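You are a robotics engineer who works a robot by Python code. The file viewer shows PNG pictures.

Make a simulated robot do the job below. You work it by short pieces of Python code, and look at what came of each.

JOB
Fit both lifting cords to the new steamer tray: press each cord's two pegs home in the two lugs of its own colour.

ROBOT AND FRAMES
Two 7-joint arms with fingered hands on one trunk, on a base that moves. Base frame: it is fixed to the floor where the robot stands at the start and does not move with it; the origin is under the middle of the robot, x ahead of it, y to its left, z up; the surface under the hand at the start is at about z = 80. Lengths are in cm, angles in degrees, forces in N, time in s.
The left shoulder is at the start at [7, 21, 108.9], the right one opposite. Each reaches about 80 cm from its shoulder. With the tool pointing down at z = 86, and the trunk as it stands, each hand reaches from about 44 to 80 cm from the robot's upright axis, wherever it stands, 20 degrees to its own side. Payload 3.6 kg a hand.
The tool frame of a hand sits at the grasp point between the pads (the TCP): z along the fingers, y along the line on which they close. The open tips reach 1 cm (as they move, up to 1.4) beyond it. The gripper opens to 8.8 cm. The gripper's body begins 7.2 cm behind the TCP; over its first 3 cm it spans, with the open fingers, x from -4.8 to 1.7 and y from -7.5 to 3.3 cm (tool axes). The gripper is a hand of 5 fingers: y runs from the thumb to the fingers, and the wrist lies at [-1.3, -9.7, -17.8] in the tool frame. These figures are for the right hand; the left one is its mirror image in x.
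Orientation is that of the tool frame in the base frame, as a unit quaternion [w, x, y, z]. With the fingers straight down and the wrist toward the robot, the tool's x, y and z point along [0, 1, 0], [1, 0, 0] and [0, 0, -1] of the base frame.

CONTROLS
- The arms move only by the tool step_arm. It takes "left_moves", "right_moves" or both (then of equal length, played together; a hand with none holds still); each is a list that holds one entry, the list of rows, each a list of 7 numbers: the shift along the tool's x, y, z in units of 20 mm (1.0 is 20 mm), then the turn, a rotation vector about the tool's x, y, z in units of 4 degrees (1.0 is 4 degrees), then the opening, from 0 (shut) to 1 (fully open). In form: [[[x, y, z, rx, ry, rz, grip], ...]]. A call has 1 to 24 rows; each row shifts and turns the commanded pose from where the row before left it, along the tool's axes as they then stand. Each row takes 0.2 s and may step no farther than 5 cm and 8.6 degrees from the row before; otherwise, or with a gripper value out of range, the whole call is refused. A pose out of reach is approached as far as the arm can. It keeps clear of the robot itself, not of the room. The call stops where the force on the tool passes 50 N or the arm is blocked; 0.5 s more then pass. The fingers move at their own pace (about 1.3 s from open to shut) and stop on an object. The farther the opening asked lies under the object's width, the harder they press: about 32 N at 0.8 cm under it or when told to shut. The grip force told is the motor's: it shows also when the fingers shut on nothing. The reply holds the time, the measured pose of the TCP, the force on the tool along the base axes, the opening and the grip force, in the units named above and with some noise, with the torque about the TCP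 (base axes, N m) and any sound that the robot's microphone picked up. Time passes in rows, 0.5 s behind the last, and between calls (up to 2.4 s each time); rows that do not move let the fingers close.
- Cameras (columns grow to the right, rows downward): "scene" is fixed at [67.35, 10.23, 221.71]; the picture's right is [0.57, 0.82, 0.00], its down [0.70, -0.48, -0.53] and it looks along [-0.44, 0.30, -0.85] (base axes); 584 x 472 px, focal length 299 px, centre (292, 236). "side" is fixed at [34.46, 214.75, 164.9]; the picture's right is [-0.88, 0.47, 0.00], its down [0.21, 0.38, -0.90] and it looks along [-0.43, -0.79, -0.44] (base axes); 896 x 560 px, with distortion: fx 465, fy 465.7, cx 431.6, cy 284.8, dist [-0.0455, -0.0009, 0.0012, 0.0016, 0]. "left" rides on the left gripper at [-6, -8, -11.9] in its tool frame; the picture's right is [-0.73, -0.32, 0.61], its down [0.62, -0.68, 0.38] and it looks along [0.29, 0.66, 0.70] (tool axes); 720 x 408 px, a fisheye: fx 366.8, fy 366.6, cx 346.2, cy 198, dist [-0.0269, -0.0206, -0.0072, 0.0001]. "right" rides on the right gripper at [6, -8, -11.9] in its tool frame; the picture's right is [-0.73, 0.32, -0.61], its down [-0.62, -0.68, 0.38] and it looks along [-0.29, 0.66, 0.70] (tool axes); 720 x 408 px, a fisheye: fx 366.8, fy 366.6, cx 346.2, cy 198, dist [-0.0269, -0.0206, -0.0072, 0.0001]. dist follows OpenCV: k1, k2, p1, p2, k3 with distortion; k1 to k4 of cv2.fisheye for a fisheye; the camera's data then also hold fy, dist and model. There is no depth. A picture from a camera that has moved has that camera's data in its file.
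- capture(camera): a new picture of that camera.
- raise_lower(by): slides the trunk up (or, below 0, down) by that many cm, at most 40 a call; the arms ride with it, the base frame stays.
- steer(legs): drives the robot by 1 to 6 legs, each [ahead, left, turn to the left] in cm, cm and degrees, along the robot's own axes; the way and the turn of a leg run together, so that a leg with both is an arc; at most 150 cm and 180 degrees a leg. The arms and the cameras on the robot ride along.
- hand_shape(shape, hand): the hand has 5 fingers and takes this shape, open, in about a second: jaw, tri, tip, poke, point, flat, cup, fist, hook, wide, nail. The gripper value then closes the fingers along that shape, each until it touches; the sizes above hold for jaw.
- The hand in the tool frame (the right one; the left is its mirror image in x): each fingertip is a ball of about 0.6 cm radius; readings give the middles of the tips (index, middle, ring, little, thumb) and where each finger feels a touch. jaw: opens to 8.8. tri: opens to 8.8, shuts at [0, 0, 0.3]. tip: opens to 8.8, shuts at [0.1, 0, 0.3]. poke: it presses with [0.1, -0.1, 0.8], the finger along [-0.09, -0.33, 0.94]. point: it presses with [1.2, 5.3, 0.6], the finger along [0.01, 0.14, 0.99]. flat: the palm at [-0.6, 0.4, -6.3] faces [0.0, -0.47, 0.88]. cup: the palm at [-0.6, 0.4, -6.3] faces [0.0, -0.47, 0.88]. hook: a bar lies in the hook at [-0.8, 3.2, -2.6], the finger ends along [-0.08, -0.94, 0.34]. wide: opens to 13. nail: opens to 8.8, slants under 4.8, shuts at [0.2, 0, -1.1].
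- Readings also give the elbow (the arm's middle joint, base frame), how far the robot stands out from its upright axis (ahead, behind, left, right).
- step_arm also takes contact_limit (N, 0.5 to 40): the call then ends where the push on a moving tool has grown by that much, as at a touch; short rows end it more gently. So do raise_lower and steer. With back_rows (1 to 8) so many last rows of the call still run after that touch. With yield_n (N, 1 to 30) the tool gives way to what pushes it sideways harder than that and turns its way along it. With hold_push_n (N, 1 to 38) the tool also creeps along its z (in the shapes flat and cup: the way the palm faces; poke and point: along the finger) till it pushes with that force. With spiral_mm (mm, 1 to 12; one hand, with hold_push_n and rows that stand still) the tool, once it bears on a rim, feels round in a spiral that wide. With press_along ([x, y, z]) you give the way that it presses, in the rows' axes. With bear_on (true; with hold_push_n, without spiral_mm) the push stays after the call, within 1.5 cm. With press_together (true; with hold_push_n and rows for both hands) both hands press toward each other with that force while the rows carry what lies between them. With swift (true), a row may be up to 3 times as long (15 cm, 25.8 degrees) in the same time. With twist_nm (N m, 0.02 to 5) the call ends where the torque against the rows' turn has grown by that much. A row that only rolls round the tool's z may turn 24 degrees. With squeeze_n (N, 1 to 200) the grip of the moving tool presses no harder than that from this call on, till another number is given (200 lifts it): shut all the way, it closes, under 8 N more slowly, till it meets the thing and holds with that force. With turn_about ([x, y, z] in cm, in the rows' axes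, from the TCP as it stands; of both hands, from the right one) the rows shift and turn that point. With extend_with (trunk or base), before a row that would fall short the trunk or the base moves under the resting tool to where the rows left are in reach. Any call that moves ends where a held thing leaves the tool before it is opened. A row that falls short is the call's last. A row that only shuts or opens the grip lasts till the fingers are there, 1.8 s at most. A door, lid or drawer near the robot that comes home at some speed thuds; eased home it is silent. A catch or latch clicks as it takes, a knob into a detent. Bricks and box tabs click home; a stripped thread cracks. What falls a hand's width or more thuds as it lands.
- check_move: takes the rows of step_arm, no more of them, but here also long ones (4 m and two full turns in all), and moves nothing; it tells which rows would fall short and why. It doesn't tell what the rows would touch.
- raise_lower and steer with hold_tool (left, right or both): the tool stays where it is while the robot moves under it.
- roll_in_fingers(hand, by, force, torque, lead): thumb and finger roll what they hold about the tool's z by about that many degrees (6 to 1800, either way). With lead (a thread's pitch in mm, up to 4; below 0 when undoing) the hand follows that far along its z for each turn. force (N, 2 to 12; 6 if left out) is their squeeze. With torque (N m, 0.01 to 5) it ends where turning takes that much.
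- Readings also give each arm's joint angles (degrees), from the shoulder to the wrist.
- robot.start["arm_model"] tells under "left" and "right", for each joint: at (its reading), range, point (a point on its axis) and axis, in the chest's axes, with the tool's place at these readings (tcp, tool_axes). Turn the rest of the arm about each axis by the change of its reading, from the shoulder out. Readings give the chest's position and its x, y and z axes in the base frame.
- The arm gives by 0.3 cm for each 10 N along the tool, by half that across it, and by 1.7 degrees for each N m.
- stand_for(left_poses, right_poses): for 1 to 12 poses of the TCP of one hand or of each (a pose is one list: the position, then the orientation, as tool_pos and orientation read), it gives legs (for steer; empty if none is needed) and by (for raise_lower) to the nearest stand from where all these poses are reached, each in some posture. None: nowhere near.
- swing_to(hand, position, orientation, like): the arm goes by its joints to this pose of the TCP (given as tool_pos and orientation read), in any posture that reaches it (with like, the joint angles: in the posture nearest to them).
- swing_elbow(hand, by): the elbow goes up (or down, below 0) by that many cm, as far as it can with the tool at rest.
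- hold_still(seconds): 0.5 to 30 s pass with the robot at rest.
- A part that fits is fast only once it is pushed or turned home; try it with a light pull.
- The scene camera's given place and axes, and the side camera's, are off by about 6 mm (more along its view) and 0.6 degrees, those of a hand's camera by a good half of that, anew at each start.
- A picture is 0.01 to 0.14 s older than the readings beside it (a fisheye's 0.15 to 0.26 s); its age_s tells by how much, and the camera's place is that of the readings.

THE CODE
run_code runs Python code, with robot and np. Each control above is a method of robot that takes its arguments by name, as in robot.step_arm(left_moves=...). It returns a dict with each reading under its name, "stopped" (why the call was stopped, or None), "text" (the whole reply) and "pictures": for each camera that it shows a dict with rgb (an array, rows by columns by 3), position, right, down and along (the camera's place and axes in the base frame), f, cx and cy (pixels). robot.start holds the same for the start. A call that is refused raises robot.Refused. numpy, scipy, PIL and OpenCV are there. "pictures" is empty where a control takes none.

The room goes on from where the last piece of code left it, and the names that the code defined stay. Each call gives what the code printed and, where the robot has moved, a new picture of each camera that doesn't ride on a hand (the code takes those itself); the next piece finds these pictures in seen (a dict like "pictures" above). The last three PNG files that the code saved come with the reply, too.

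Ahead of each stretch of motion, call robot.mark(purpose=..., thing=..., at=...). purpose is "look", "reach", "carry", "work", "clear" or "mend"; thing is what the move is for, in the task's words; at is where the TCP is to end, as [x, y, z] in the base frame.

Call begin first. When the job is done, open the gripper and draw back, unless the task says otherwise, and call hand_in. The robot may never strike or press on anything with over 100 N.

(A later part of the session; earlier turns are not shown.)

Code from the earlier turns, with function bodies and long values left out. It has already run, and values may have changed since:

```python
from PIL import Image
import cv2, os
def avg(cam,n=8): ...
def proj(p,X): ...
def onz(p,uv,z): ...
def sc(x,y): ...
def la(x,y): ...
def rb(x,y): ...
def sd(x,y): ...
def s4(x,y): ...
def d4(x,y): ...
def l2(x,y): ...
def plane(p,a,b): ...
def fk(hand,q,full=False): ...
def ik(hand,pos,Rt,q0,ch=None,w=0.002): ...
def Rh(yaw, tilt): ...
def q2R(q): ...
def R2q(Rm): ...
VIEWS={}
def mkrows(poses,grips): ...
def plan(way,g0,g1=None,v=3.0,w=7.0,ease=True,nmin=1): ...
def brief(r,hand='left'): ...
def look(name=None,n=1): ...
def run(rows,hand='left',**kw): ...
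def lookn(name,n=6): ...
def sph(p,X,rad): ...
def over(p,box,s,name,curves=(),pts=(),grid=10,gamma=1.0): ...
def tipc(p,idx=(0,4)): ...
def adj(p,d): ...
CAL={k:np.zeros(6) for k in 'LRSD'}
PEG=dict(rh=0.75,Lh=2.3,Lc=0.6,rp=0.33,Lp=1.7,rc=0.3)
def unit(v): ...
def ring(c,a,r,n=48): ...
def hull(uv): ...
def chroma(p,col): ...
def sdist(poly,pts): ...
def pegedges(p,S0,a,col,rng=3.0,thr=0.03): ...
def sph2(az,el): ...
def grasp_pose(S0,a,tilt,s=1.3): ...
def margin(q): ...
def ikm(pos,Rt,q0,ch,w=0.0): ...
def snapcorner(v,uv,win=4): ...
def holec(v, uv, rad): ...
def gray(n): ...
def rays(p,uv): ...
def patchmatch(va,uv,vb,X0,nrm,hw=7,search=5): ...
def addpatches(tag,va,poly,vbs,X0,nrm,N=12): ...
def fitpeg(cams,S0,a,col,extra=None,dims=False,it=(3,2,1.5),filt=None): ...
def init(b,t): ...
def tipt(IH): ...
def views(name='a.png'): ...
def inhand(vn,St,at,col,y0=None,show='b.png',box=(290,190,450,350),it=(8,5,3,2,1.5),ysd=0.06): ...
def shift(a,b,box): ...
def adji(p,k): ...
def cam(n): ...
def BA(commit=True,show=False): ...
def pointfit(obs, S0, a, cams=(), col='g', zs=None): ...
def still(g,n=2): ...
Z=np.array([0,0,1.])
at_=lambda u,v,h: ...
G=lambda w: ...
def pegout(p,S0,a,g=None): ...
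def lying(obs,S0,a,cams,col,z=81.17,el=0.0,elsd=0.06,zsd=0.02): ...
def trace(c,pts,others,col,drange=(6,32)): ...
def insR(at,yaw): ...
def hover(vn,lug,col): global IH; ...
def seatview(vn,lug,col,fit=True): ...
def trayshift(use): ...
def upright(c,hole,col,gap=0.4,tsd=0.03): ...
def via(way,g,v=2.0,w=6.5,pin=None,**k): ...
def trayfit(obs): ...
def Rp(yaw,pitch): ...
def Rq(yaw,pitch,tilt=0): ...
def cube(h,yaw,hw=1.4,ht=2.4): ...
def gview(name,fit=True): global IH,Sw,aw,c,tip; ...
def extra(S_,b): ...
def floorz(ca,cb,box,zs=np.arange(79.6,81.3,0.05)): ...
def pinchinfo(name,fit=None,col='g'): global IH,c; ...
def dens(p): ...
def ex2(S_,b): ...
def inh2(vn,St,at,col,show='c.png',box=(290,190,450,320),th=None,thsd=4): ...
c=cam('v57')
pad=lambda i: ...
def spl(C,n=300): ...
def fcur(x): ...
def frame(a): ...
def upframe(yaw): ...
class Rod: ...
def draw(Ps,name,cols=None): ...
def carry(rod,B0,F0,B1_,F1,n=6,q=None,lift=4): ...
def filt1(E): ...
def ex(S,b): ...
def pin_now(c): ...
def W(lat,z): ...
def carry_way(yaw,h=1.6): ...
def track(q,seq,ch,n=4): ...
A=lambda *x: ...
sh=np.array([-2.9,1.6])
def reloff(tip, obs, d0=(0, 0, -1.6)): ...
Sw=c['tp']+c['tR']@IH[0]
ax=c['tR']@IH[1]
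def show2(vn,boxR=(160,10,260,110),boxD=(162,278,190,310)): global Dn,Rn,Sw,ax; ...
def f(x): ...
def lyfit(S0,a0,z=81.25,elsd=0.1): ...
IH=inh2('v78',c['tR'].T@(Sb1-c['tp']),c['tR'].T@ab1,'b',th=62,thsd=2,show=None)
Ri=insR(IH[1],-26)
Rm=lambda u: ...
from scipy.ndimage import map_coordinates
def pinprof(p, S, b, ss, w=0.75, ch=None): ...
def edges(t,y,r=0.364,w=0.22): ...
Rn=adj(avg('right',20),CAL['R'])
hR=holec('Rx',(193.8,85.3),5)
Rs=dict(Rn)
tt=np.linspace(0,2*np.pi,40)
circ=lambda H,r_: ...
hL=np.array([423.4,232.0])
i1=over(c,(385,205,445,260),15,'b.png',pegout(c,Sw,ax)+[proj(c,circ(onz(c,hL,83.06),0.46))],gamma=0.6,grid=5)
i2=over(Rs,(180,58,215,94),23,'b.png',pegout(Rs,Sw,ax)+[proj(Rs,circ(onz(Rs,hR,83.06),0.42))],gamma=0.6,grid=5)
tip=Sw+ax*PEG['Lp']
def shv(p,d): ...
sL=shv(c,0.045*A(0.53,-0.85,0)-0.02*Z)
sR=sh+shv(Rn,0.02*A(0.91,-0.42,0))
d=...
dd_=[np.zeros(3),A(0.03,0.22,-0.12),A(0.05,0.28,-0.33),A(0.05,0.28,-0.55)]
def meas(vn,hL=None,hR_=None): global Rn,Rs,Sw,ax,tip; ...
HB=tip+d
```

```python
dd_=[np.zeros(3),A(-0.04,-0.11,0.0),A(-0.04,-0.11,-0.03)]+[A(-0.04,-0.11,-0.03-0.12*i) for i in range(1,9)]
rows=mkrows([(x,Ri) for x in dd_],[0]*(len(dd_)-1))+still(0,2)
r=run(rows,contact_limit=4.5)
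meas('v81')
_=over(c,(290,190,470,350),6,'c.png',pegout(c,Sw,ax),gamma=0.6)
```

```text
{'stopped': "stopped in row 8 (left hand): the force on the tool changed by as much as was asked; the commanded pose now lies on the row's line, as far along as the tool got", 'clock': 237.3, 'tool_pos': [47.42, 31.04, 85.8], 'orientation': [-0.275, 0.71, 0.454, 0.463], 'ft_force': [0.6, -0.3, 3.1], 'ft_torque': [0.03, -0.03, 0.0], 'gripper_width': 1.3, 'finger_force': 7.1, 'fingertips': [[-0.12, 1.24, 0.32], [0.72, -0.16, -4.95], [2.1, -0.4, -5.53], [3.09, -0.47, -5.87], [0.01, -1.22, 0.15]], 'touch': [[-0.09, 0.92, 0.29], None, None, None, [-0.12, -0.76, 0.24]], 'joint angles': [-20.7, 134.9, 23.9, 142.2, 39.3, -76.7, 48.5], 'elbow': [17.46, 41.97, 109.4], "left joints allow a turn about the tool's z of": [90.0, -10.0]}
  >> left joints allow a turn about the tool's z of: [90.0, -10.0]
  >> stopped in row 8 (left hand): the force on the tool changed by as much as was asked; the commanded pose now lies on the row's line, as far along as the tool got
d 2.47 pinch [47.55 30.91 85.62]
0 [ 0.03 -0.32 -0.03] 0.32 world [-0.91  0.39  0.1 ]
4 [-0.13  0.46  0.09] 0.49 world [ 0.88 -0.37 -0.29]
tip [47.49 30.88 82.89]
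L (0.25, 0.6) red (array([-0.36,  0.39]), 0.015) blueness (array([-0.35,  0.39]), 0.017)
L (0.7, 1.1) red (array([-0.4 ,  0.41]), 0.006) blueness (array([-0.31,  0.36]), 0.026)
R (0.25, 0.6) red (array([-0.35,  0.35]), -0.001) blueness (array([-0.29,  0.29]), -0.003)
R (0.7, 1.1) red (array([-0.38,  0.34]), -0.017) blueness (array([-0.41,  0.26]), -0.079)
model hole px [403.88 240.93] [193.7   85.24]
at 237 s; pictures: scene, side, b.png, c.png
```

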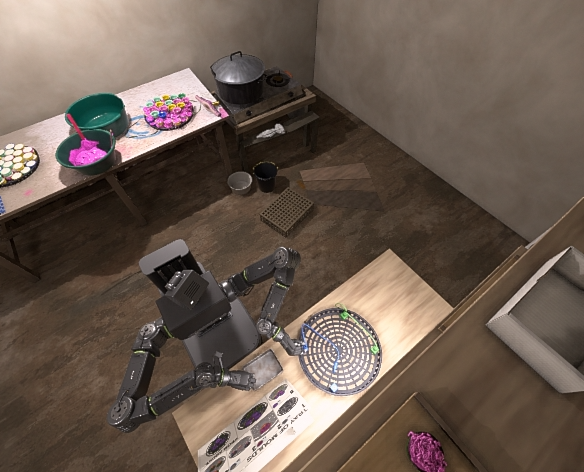

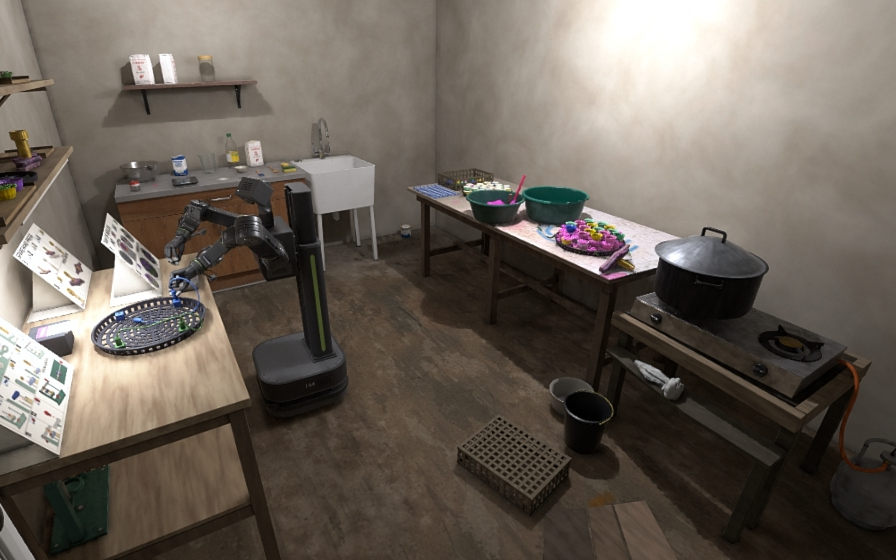

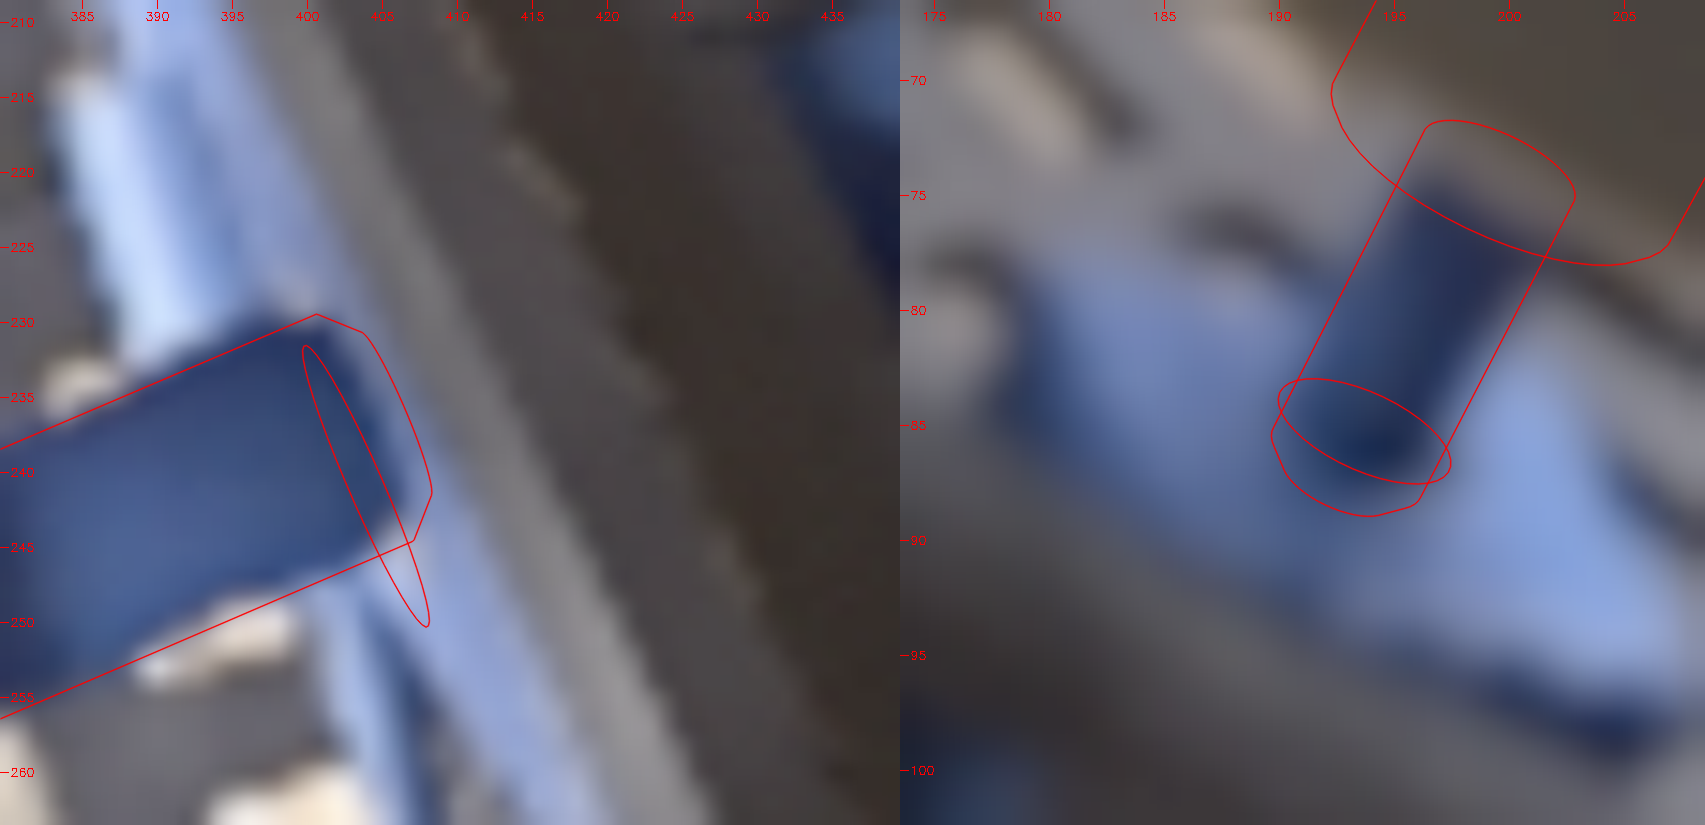

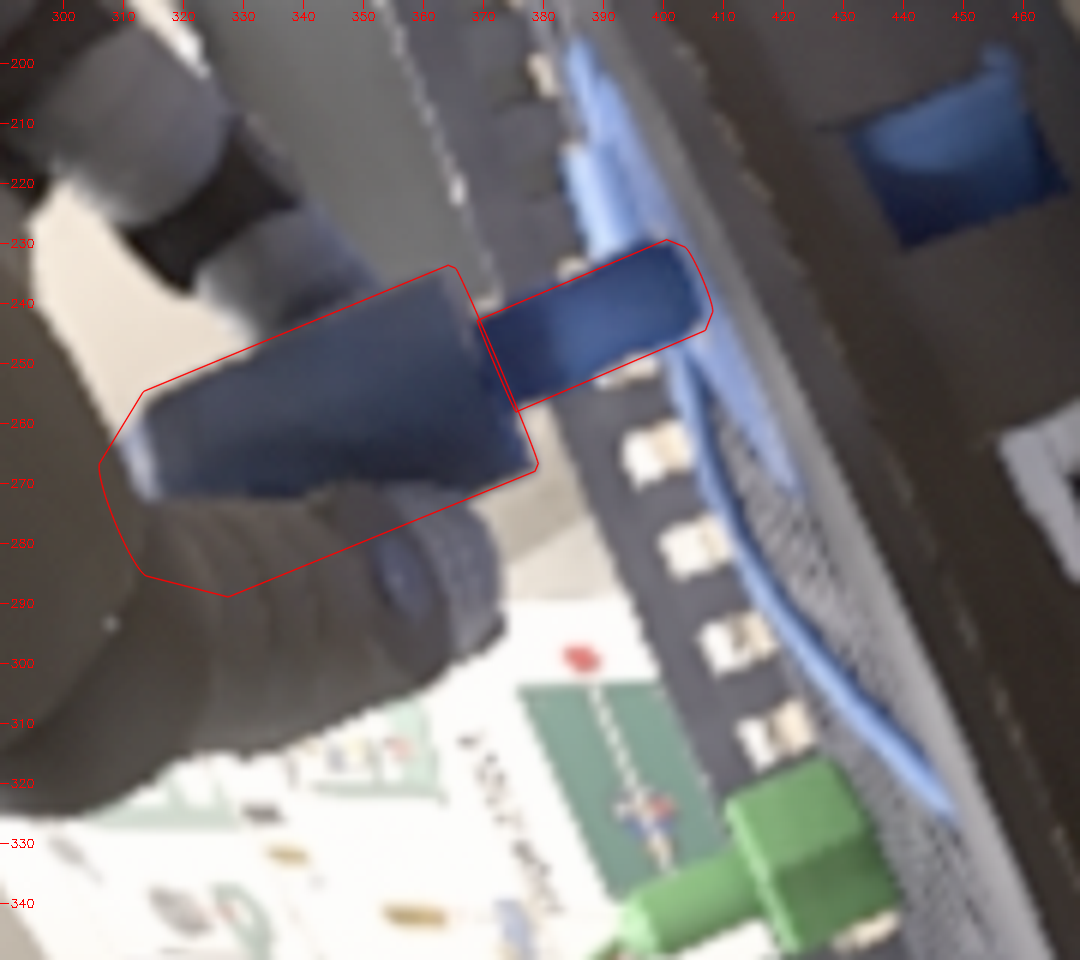

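```python
v=lookn('v81',24); c=cam('v81')
def rot_crop(vn,uv,ang=23.2,s=22,w=50,h=30,mode='rgb'):
    im=VIEWS[vn]['rgb'].astype(np.float32)
    a=np.radians(ang); ex=np.array([np.sin(a),np.cos(a)]); ey=np.array([np.cos(a),-np.sin(a)])
    xx,yy=np.meshgrid((np.arange(w*s)+.5)/s-w/2,(np.arange(h*s)+.5)/s-h/2)
    U=uv[0]+xx*ex[0]+yy*ey[0]; V=uv[1]+xx*ex[1]+yy*ey[1]
    o=cv2.remap(im,U.astype(np.float32),V.astype(np.float32),cv2.INTER_CUBIC)
    o=(np.clip(o/255,0,1)**0.7*255*1.25).clip(0,255).astype(np.uint8).copy()
    for k in range(-w//2,w//2+1,5): cv2.line(o,(int((k+w/2)*s),0),(int((k+w/2)*s),10),(255,0,0),1); cv2.putText(o,str(k),(int((k+w/2)*s)+2,22),0,0.4,(255,0,0),1)
    for k in range(-h//2,h//2+1,1): cv2.line(o,(0,int((k+h/2)*s)),(14 if k%5==0 else 6,int((k+h/2)*s)),(255,0,0),1)
    for k in range(0,w*s,12): o[int(h/2*s),k:k+3]=(255,0,0)
    return o
ims=[rot_crop('v79',(423.5,232.2),s=16,w=100,h=20),rot_crop('v80',(409.0,232.7),s=16,w=100,h=20),rot_crop('v81',(402.8,237.5),s=16,w=100,h=20),rot_crop('v73',(402.3,240.3),s=16,w=100,h=20)]
Image.fromarray(np.vstack(ims)).save('a.png')
print(c['position'],np.degrees(np.arctan2(c['position'][2]-83.03,np.linalg.norm((c['position']-HB)[:2]))))
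```

```text
[33.87 22.3  84.88] 6.46200740986165
at 237 s; pictures: a.png
```

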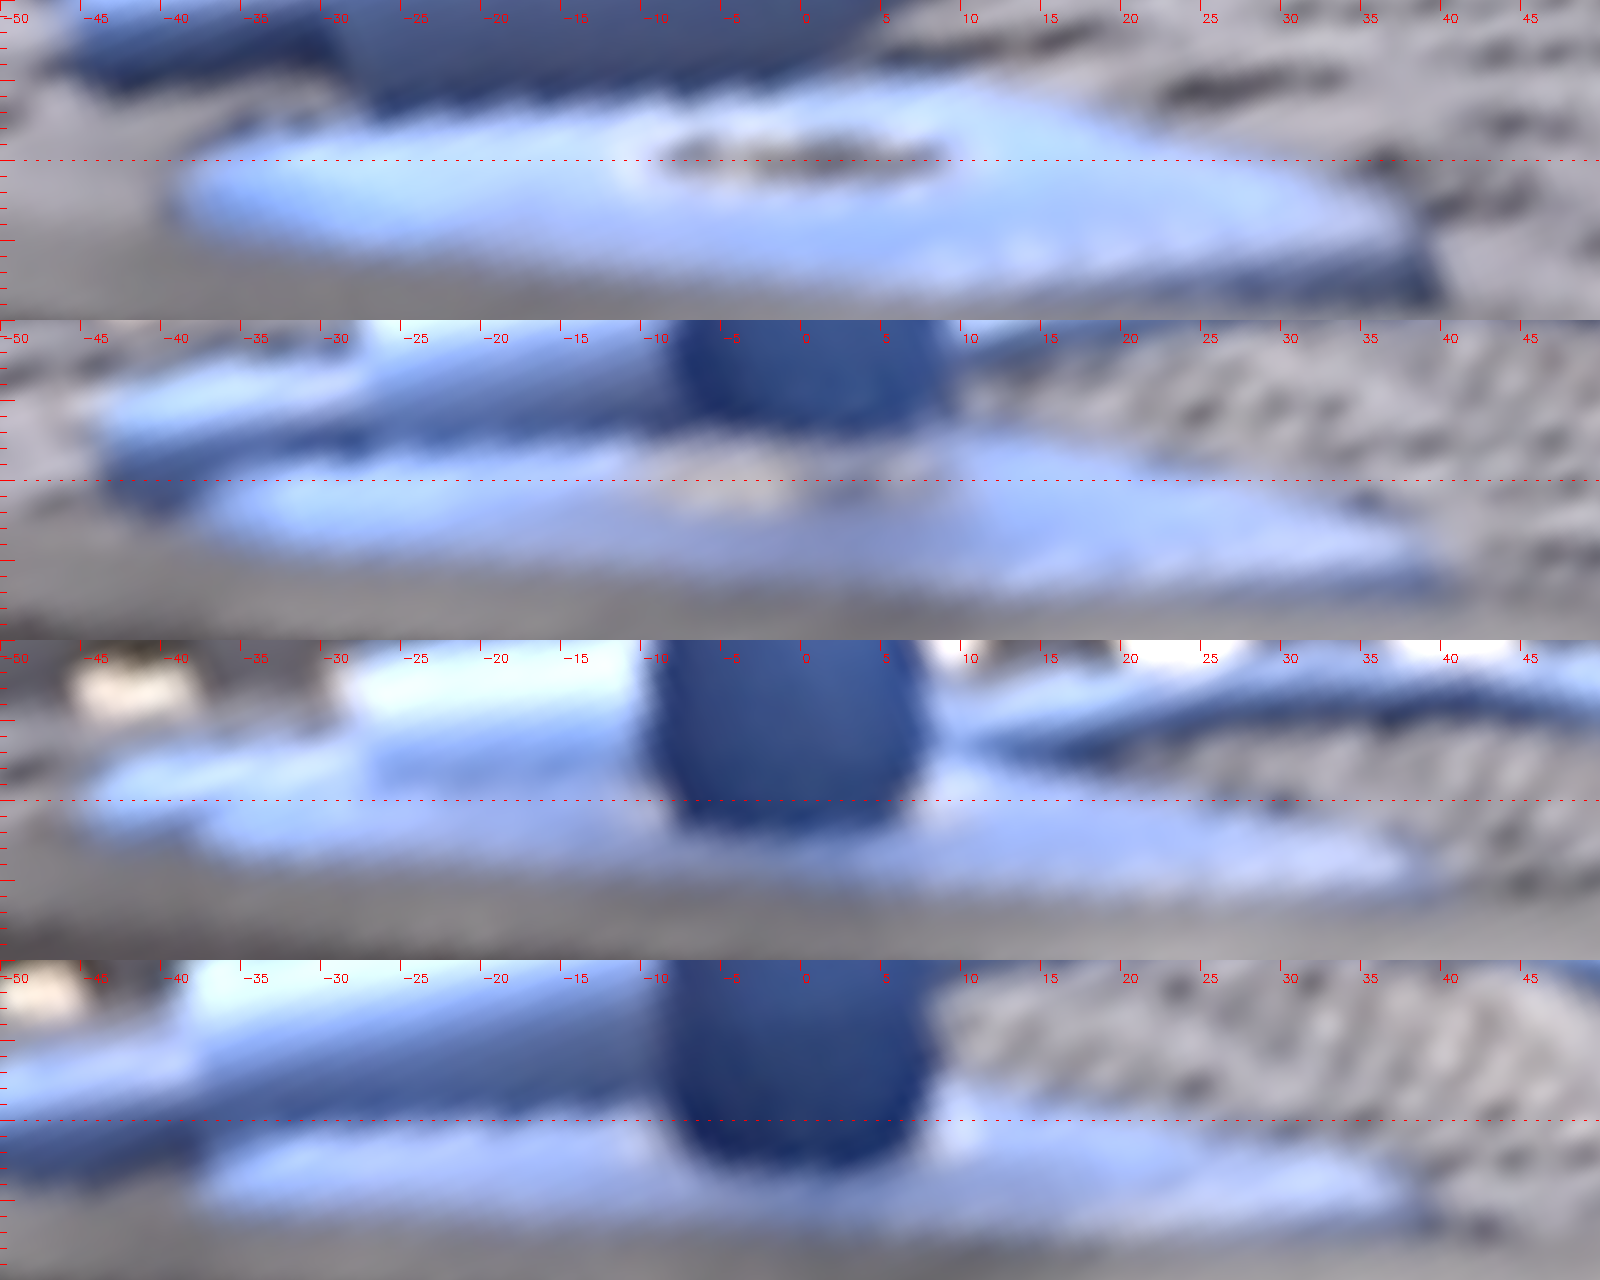

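```python
def push(dz,n=3,lat=(0,0),sq=None,R_=None):
    R_=Ri if R_ is None else R_
    rows=mkrows([(A(lat[0],lat[1],-dz)*i/n,R_) for i in range(n+1)],[0]*n)+still(0,3)
    return run(rows,**({'squeeze_n':sq} if sq else {}))
r=push(0.33,sq=10,lat=(0.04,0.03))
meas('v82')
_=over(c,(290,190,470,350),6,'c.png',pegout(c,Sw,ax),gamma=0.6)
```

```text
{'stopped': None, 'clock': 238.5, 'tool_pos': [47.44, 30.97, 85.58], 'orientation': [-0.275, 0.709, 0.454, 0.464], 'ft_force': [1.5, 1.5, 6.6], 'mean force': [1.3, 0.96, 5.62], 'ft_torque': [0.01, 0.01, 0.02], 'gripper_width': 1.22, 'finger_force': 10.5, 'fingertips': [[0.01, 1.17, 0.37], [0.72, -0.16, -4.95], [2.1, -0.4, -5.53], [3.09, -0.47, -5.87], [0.08, -1.26, 0.23]], 'touch': [[0.07, 0.86, 0.33], None, None, None, [-0.01, -0.76, 0.13]], 'joint angles': [-21.3, 134.7, 23.6, 142.1, 38.2, -76.8, 48.9], 'elbow': [17.67, 41.86, 109.27], "left joints allow a turn about the tool's z of": [90.0, -10.0]}
  >> left joints allow a turn about the tool's z of: [90.0, -10.0]
d 2.44 pinch [47.74 31.18 85.44]
0 [ 0.06 -0.31 -0.04] 0.32 world [-0.9   0.4   0.19]
4 [-0.09  0.5  -0.1 ] 0.52 world [ 0.76 -0.65 -0.05]
tip [47.71 31.03 82.66]
L (0.25, 0.6) red (array([-0.31,  0.47]), 0.08) blueness (array([-0.28,  0.47]), 0.093)
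L (0.7, 1.1) red (array([-0.35,  0.51]), 0.082) blueness (array([-0.24,  0.48]), 0.117)
R (0.25, 0.6) red (array([-0.54,  0.18]), -0.176) blueness (array([-0.51,  0.18]), -0.166)
R (0.7, 1.1) red (array([-0.54,  0.18]), -0.181) blueness (array([-0.37,  0.29]), -0.04)
model hole px [399.48 242.59] [194.93  86.04]
at 239 s; pictures: scene, side, b.png, c.png
```

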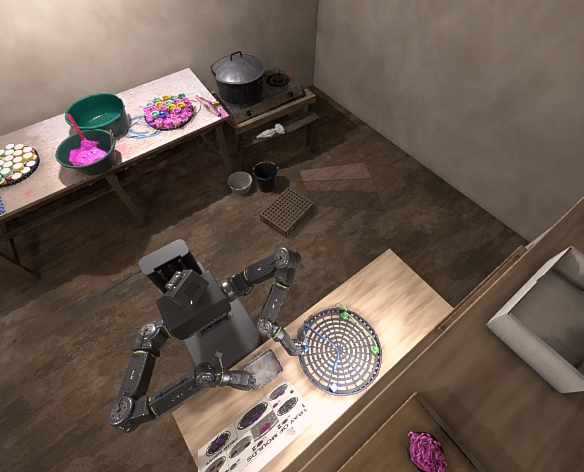

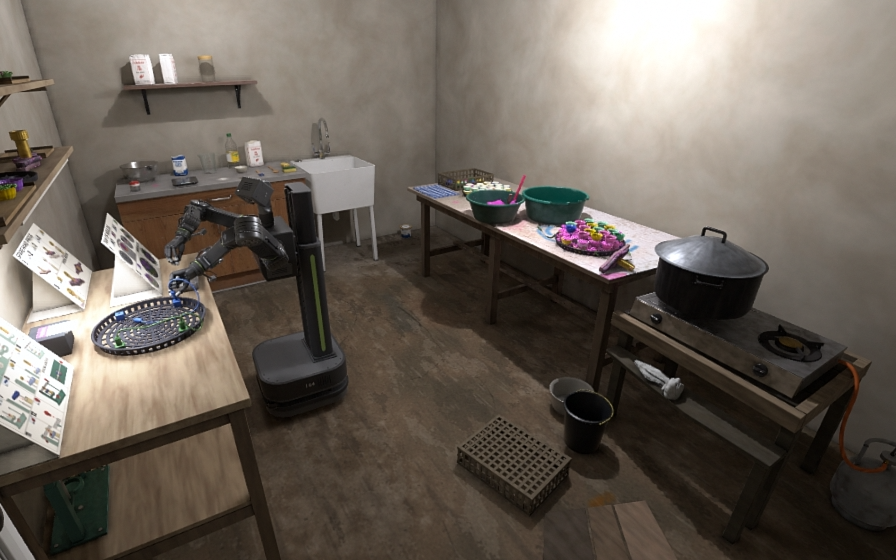

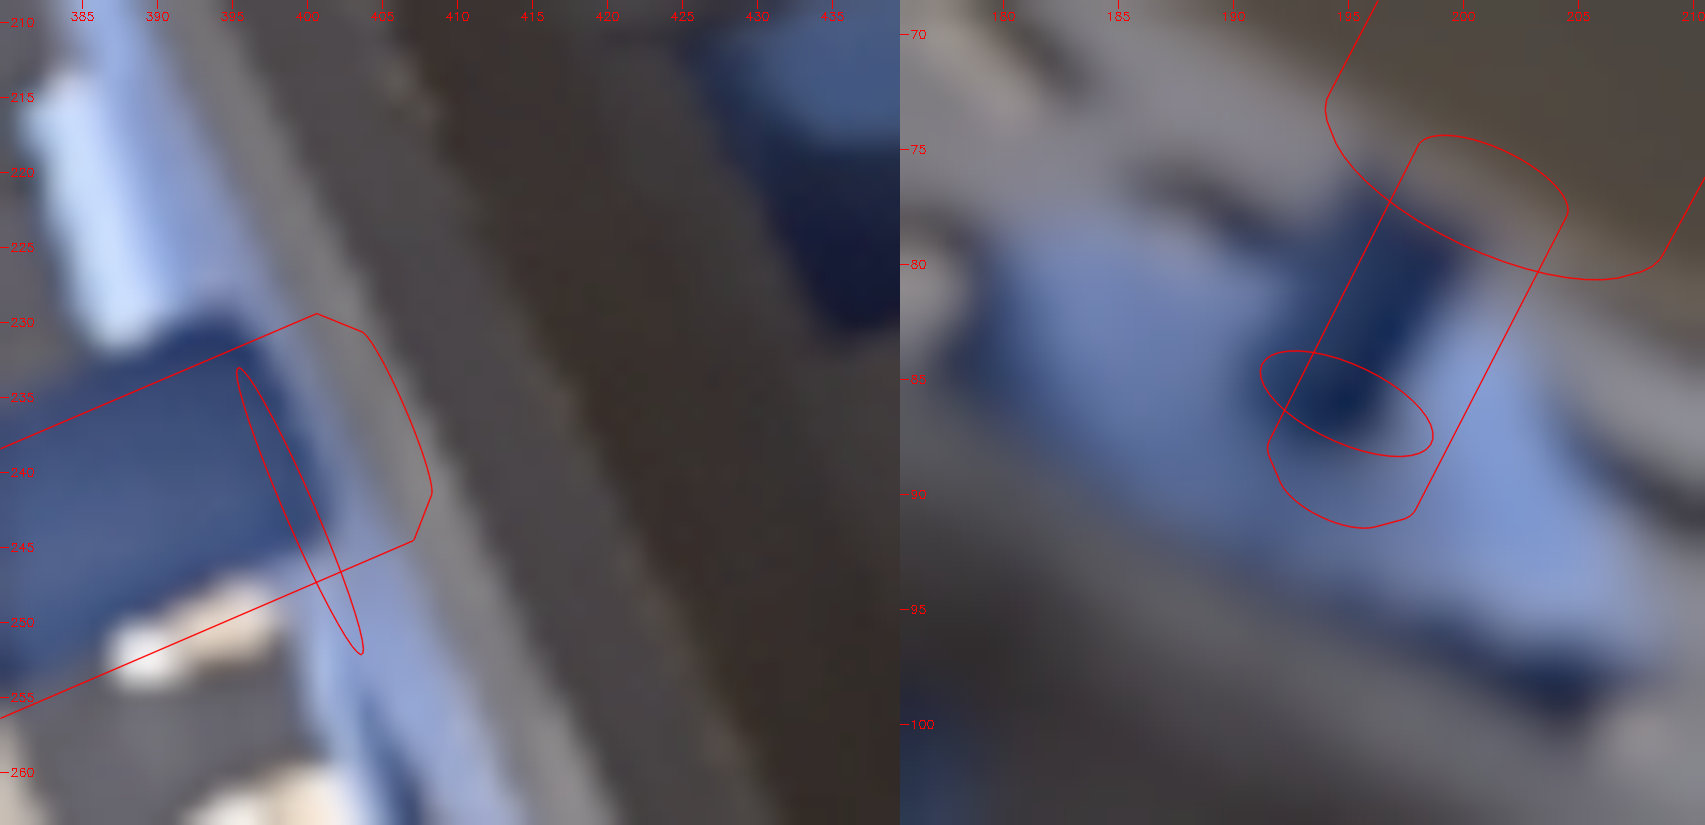

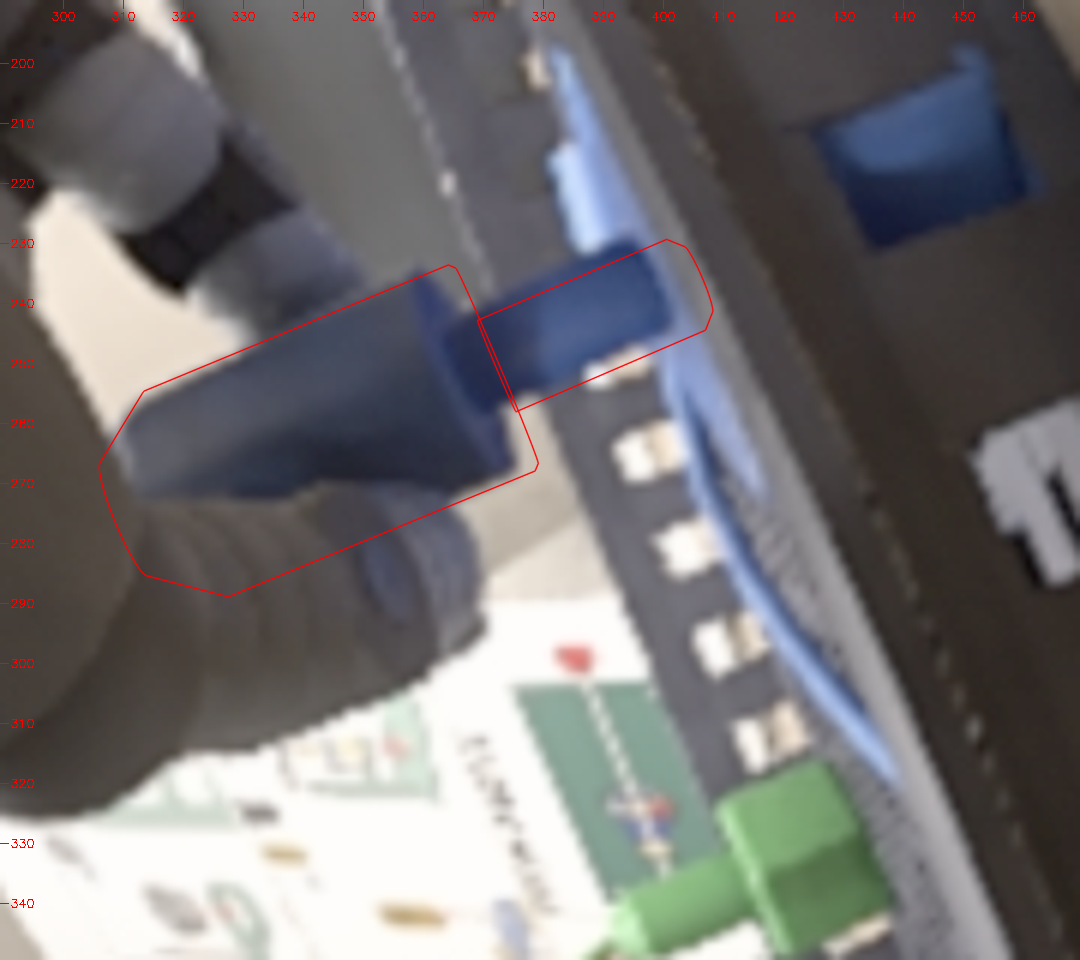

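```python
v=lookn('v82',20); c=cam('v82')
def rc(vn,uv,g=0.5,gain=1.7,**k):
    im=VIEWS[vn]['rgb']; VIEWS['tmp']={'rgb':(np.clip((im/255.)**(g/0.7)*gain/1.25,0,1)*255)}; return rot_crop('tmp',uv,**k)
ims=[rc('v81',(369,251),s=12,w=60,h=90),rc('v82',(366.3,251.2),s=12,w=60,h=90)]
Image.fromarray(np.hstack(ims)).save('a.png')
Dn=adj(avg('side',12),CAL['D']); Sn=adj(avg('scene',12),CAL['S'])
Sw=c['tp']+c['tR']@IH[0]
i1=over(Dn,(162,278,190,310),25,'b.png',pegout(Dn,Sw,ax),gamma=0.8,grid=5)
i2=over(Sn,(294,338,314,358),40,'b.png',pegout(Sn,Sw,ax),grid=5)
Image.fromarray(np.hstack([i1,i2])).save('b.png'); print(c['position'],Sw)
```

```text
[34.07 22.46 84.58] [47.71 31.02 84.27]
at 239 s; pictures: a.png, b.png
```

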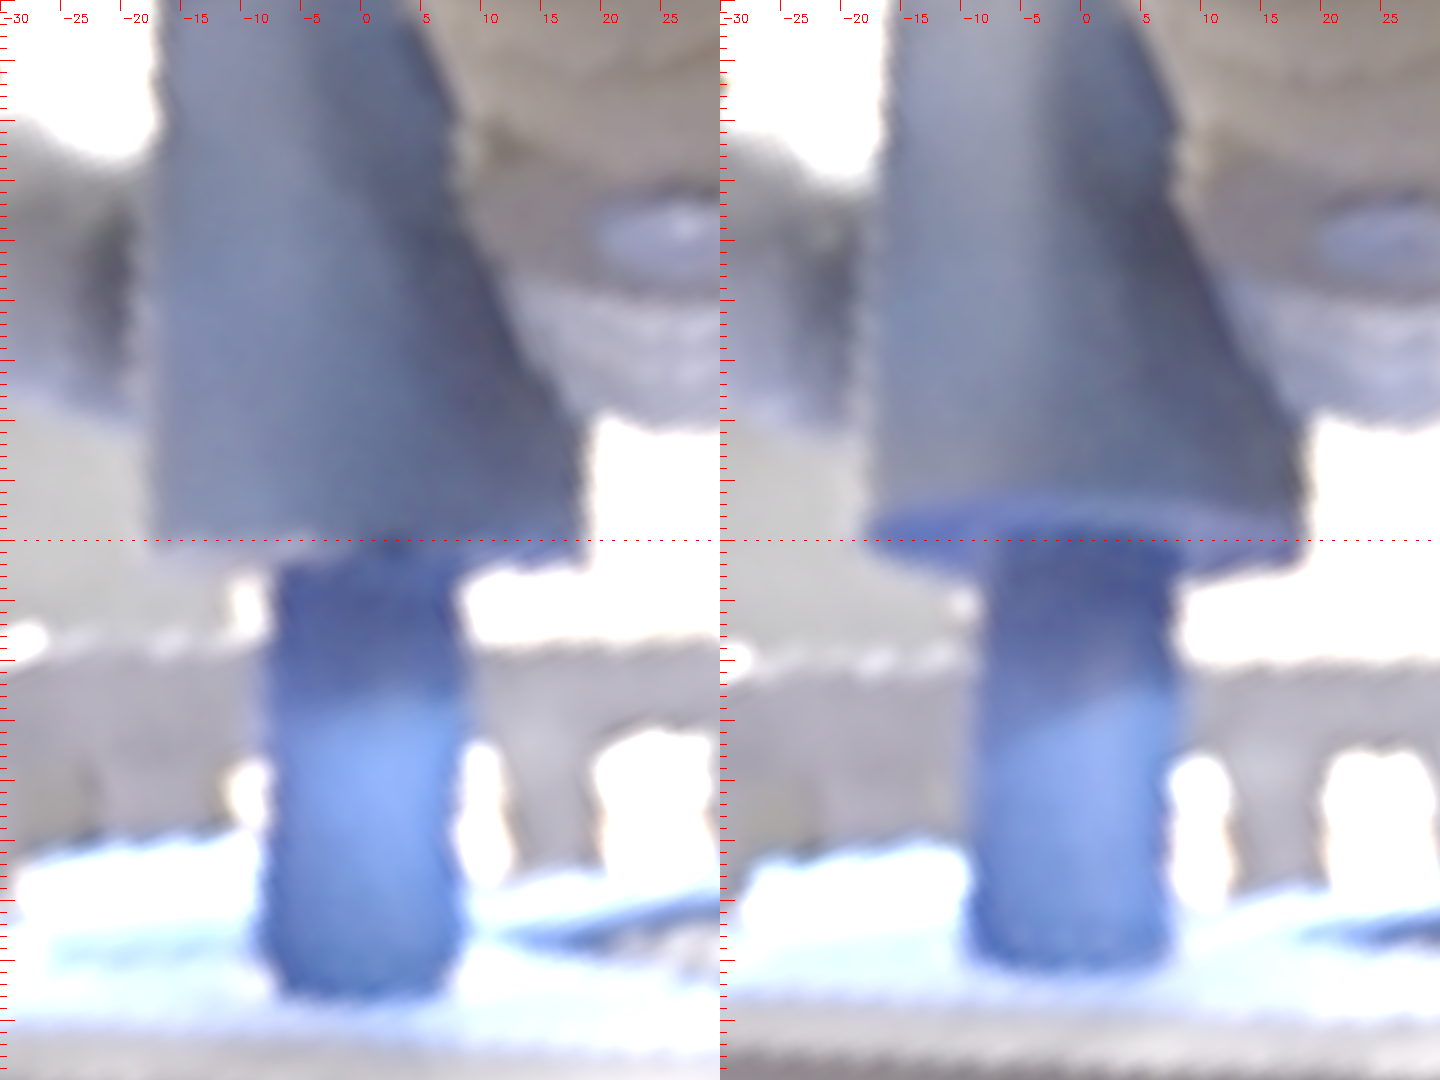

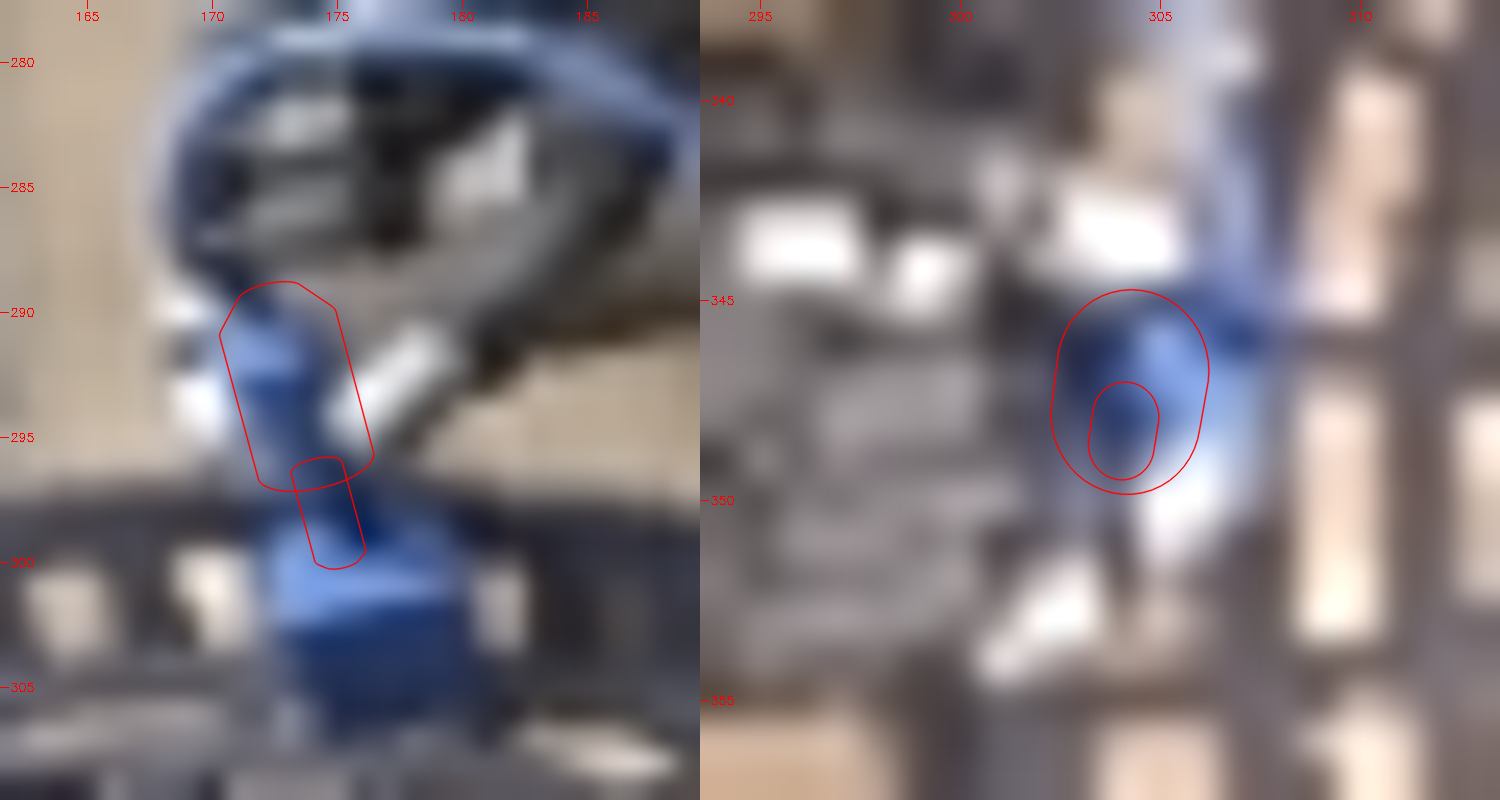

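```python
r=push(-0.17,n=3,lat=(-0.27,-0.3),sq=7)
meas('v83')
def lean(vn,uv):
    Image.fromarray(rc(vn,uv,s=12,w=60,h=90)).save('a.png')
lean('v83',(368,251))
Dn=adj(avg('side',16),CAL['D'])
i1=over(Dn,(168,290,184,306),45,'c.png',gamma=0.9,grid=2)
```

```text
{'stopped': None, 'clock': 239.9, 'tool_pos': [47.23, 30.67, 85.75], 'orientation': [-0.275, 0.709, 0.455, 0.464], 'ft_force': [0.1, 0.2, 4.5], 'mean force': [1.01, 0.7, 4.84], 'ft_torque': [-0.02, 0.01, 0.04], 'gripper_width': 1.26, 'finger_force': 7.4, 'fingertips': [[0.04, 1.23, 0.33], [0.72, -0.16, -4.95], [2.1, -0.4, -5.53], [3.09, -0.47, -5.87], [0.05, -1.17, 0.13]], 'touch': [[-0.05, 0.93, 0.23], None, None, None, [-0.04, -0.76, 0.23]], 'joint angles': [-21.0, 135.1, 24.2, 142.6, 39.1, -77.3, 49.1], 'elbow': [17.78, 41.91, 109.6], "left joints allow a turn about the tool's z of": [90.0, -10.0]}
  >> left joints allow a turn about the tool's z of: [90.0, -10.0]
d 2.41 pinch [47.39 30.99 85.67]
0 [-0.09 -0.3  -0.1 ] 0.33 world [-0.99  0.04 -0.15]
4 [-0.09  0.41  0.1 ] 0.43 world [ 0.92 -0.31 -0.26]
tip [47.31 30.93 82.85]
L (0.25, 0.6) red (array([-0.36,  0.38]), 0.013) blueness (array([-0.34,  0.38]), 0.022)
L (0.7, 1.1) red (array([-0.39,  0.4 ]), 0.006) blueness (array([-0.3 ,  0.36]), 0.027)
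R (0.25, 0.6) red (array([-0.31,  0.39]), 0.039) blueness (array([-0.28,  0.31]), 0.014)
R (0.7, 1.1) red (array([-0.32,  0.38]), 0.032) blueness (array([-0.34,  0.29]), -0.025)
model hole px [401.46 238.55] [194.85  86.01]
at 240 s; pictures: scene, side, b.png, a.png, c.png
```

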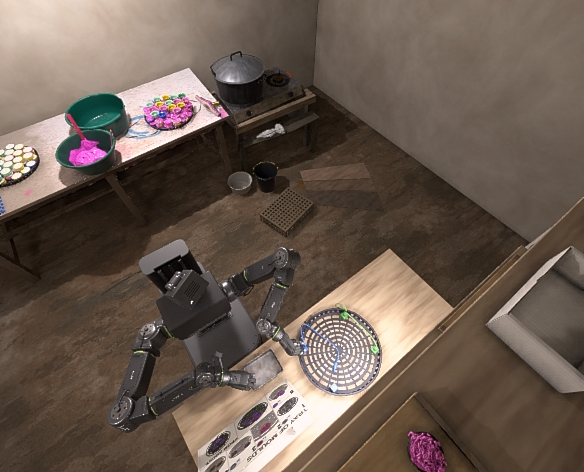

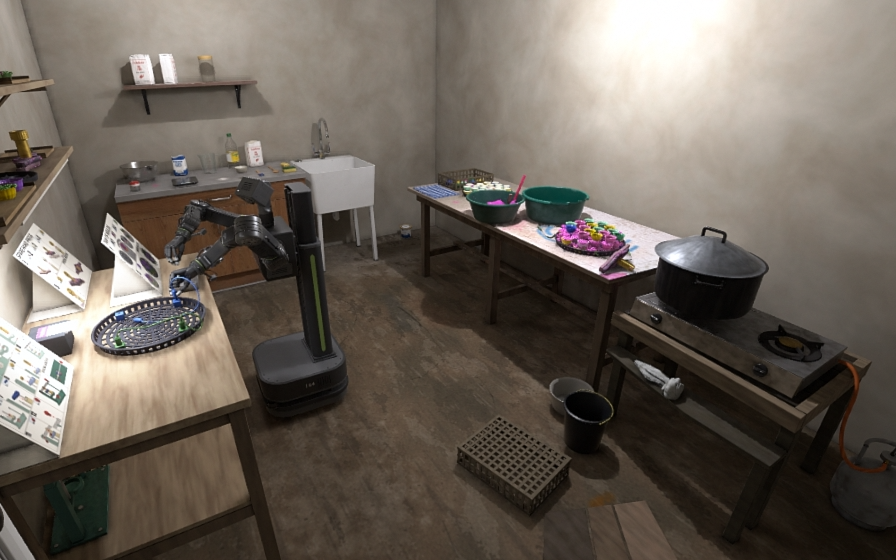

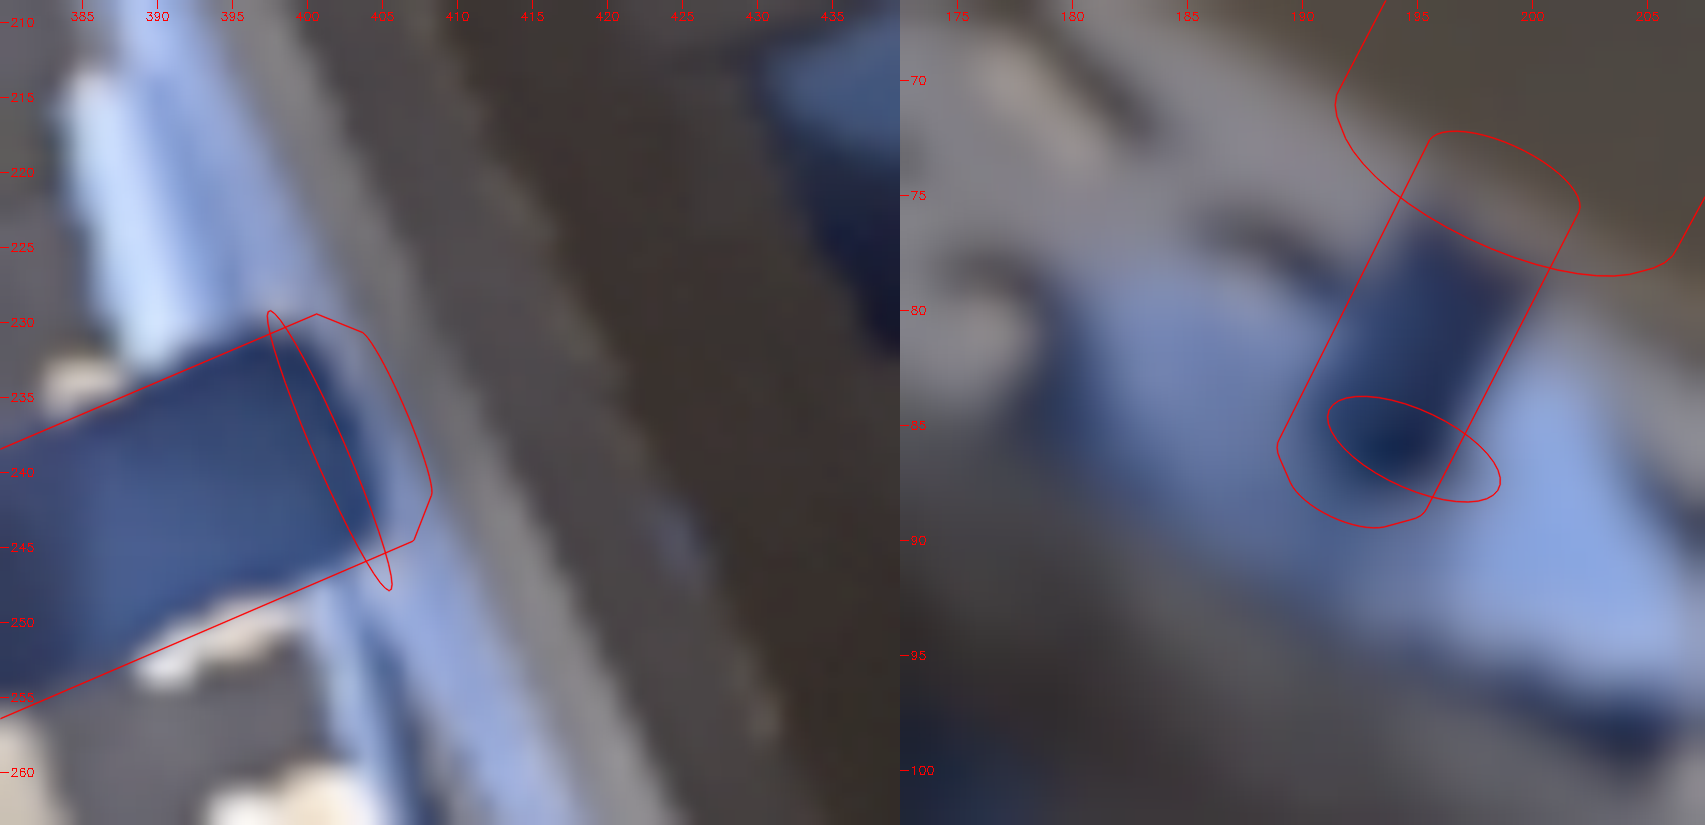

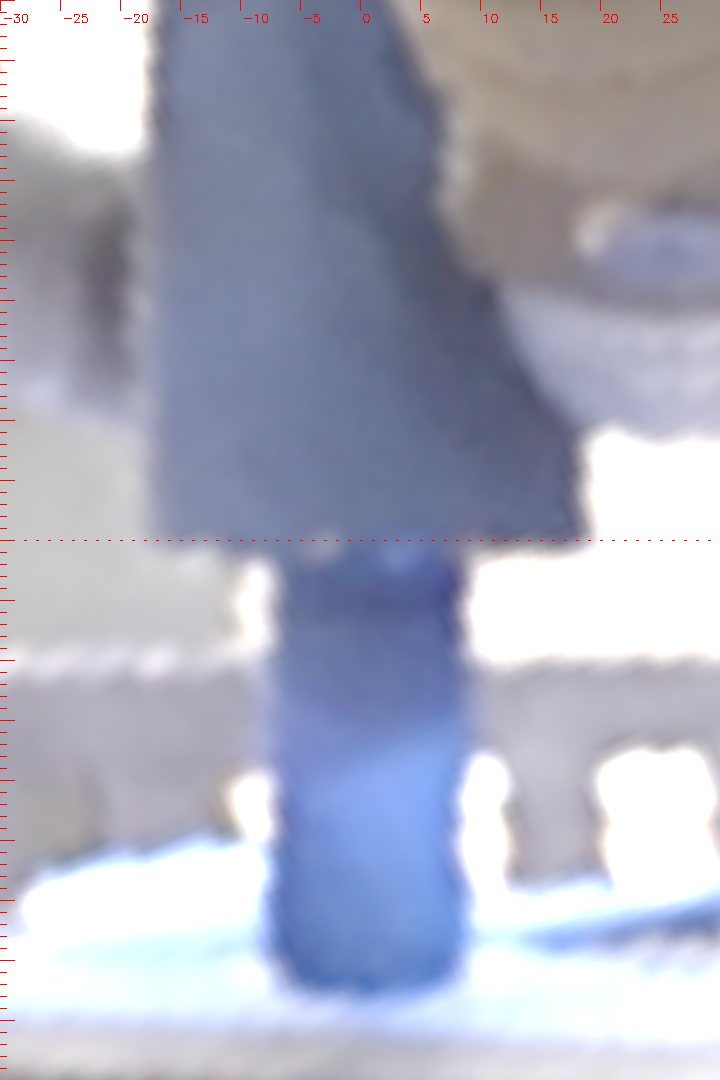

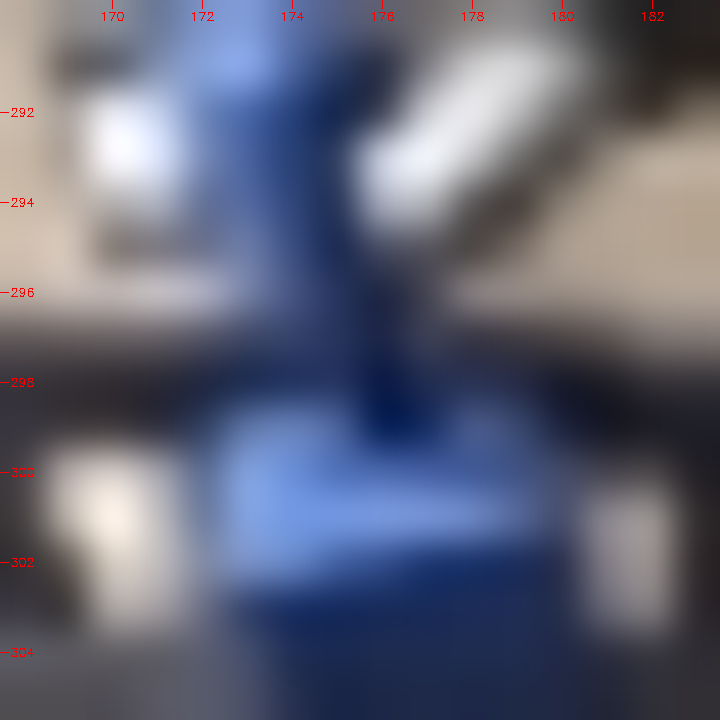

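```python
R83=Rn; D83=Dn
dd_=[np.zeros(3),A(0.05,0.05,0.4),A(0.2,0.22,0.75),A(0.36,0.38,0.8),A(0.36,0.38,0.62)]
r=run(mkrows([(x,Ri) for x in dd_],[0]*4)+still(0,2))
meas('v84'); R84=Rn
lean('v84',(372,250))
Dn=adj(avg('side',16),CAL['D']); D84=Dn
i1=over(Dn,(168,290,184,306),45,'c.png',gamma=0.9,grid=2)
```

```text
{'stopped': None, 'clock': 241.2, 'tool_pos': [47.51, 31.11, 86.16], 'orientation': [-0.275, 0.709, 0.455, 0.463], 'ft_force': [0.0, 0.1, 0.1], 'mean force': [0.12, 0.4, 0.16], 'ft_torque': [-0.01, 0.01, -0.02], 'gripper_width': 1.27, 'finger_force': 7.3, 'fingertips': [[0.04, 1.23, 0.33], [0.72, -0.16, -4.95], [2.1, -0.4, -5.53], [3.09, -0.47, -5.87], [-0.1, -1.18, 0.18]], 'touch': [[-0.1, 0.95, 0.29], None, None, None, [-0.04, -0.81, 0.19]], 'joint angles': [-19.9, 134.5, 23.7, 141.7, 39.7, -76.0, 47.4], 'elbow': [17.3, 41.68, 109.07], "left joints allow a turn about the tool's z of": [90.0, -10.0]}
  >> left joints allow a turn about the tool's z of: [90.0, -10.0]
d 2.42 pinch [47.59 31.34 86.03]
0 [-0.14 -0.28 -0.04] 0.32 world [-0.92  0.11 -0.37]
4 [0.06 0.37 0.01] 0.37 world [ 0.92 -0.35  0.16]
tip [47.51 31.28 83.29]
L (0.25, 0.6) red (array([-0.2 ,  0.56]), 0.18) blueness (array([-0.17,  0.55]), 0.187)
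L (0.7, 1.1) red (array([-0.31,  0.57]), 0.129) blueness (array([-0.21,  0.57]), 0.178)
R (0.25, 0.6) red (array([-0.2 ,  0.52]), 0.162) blueness (array([-0.17,  0.49]), 0.161)
R (0.7, 1.1) red (array([-0.2 ,  0.52]), 0.157) blueness (array([-0.18,  0.48]), 0.151)
model hole px [409.67 230.26] [194.85  86.02]
at 241 s; pictures: scene, side, b.png, a.png, c.png
```

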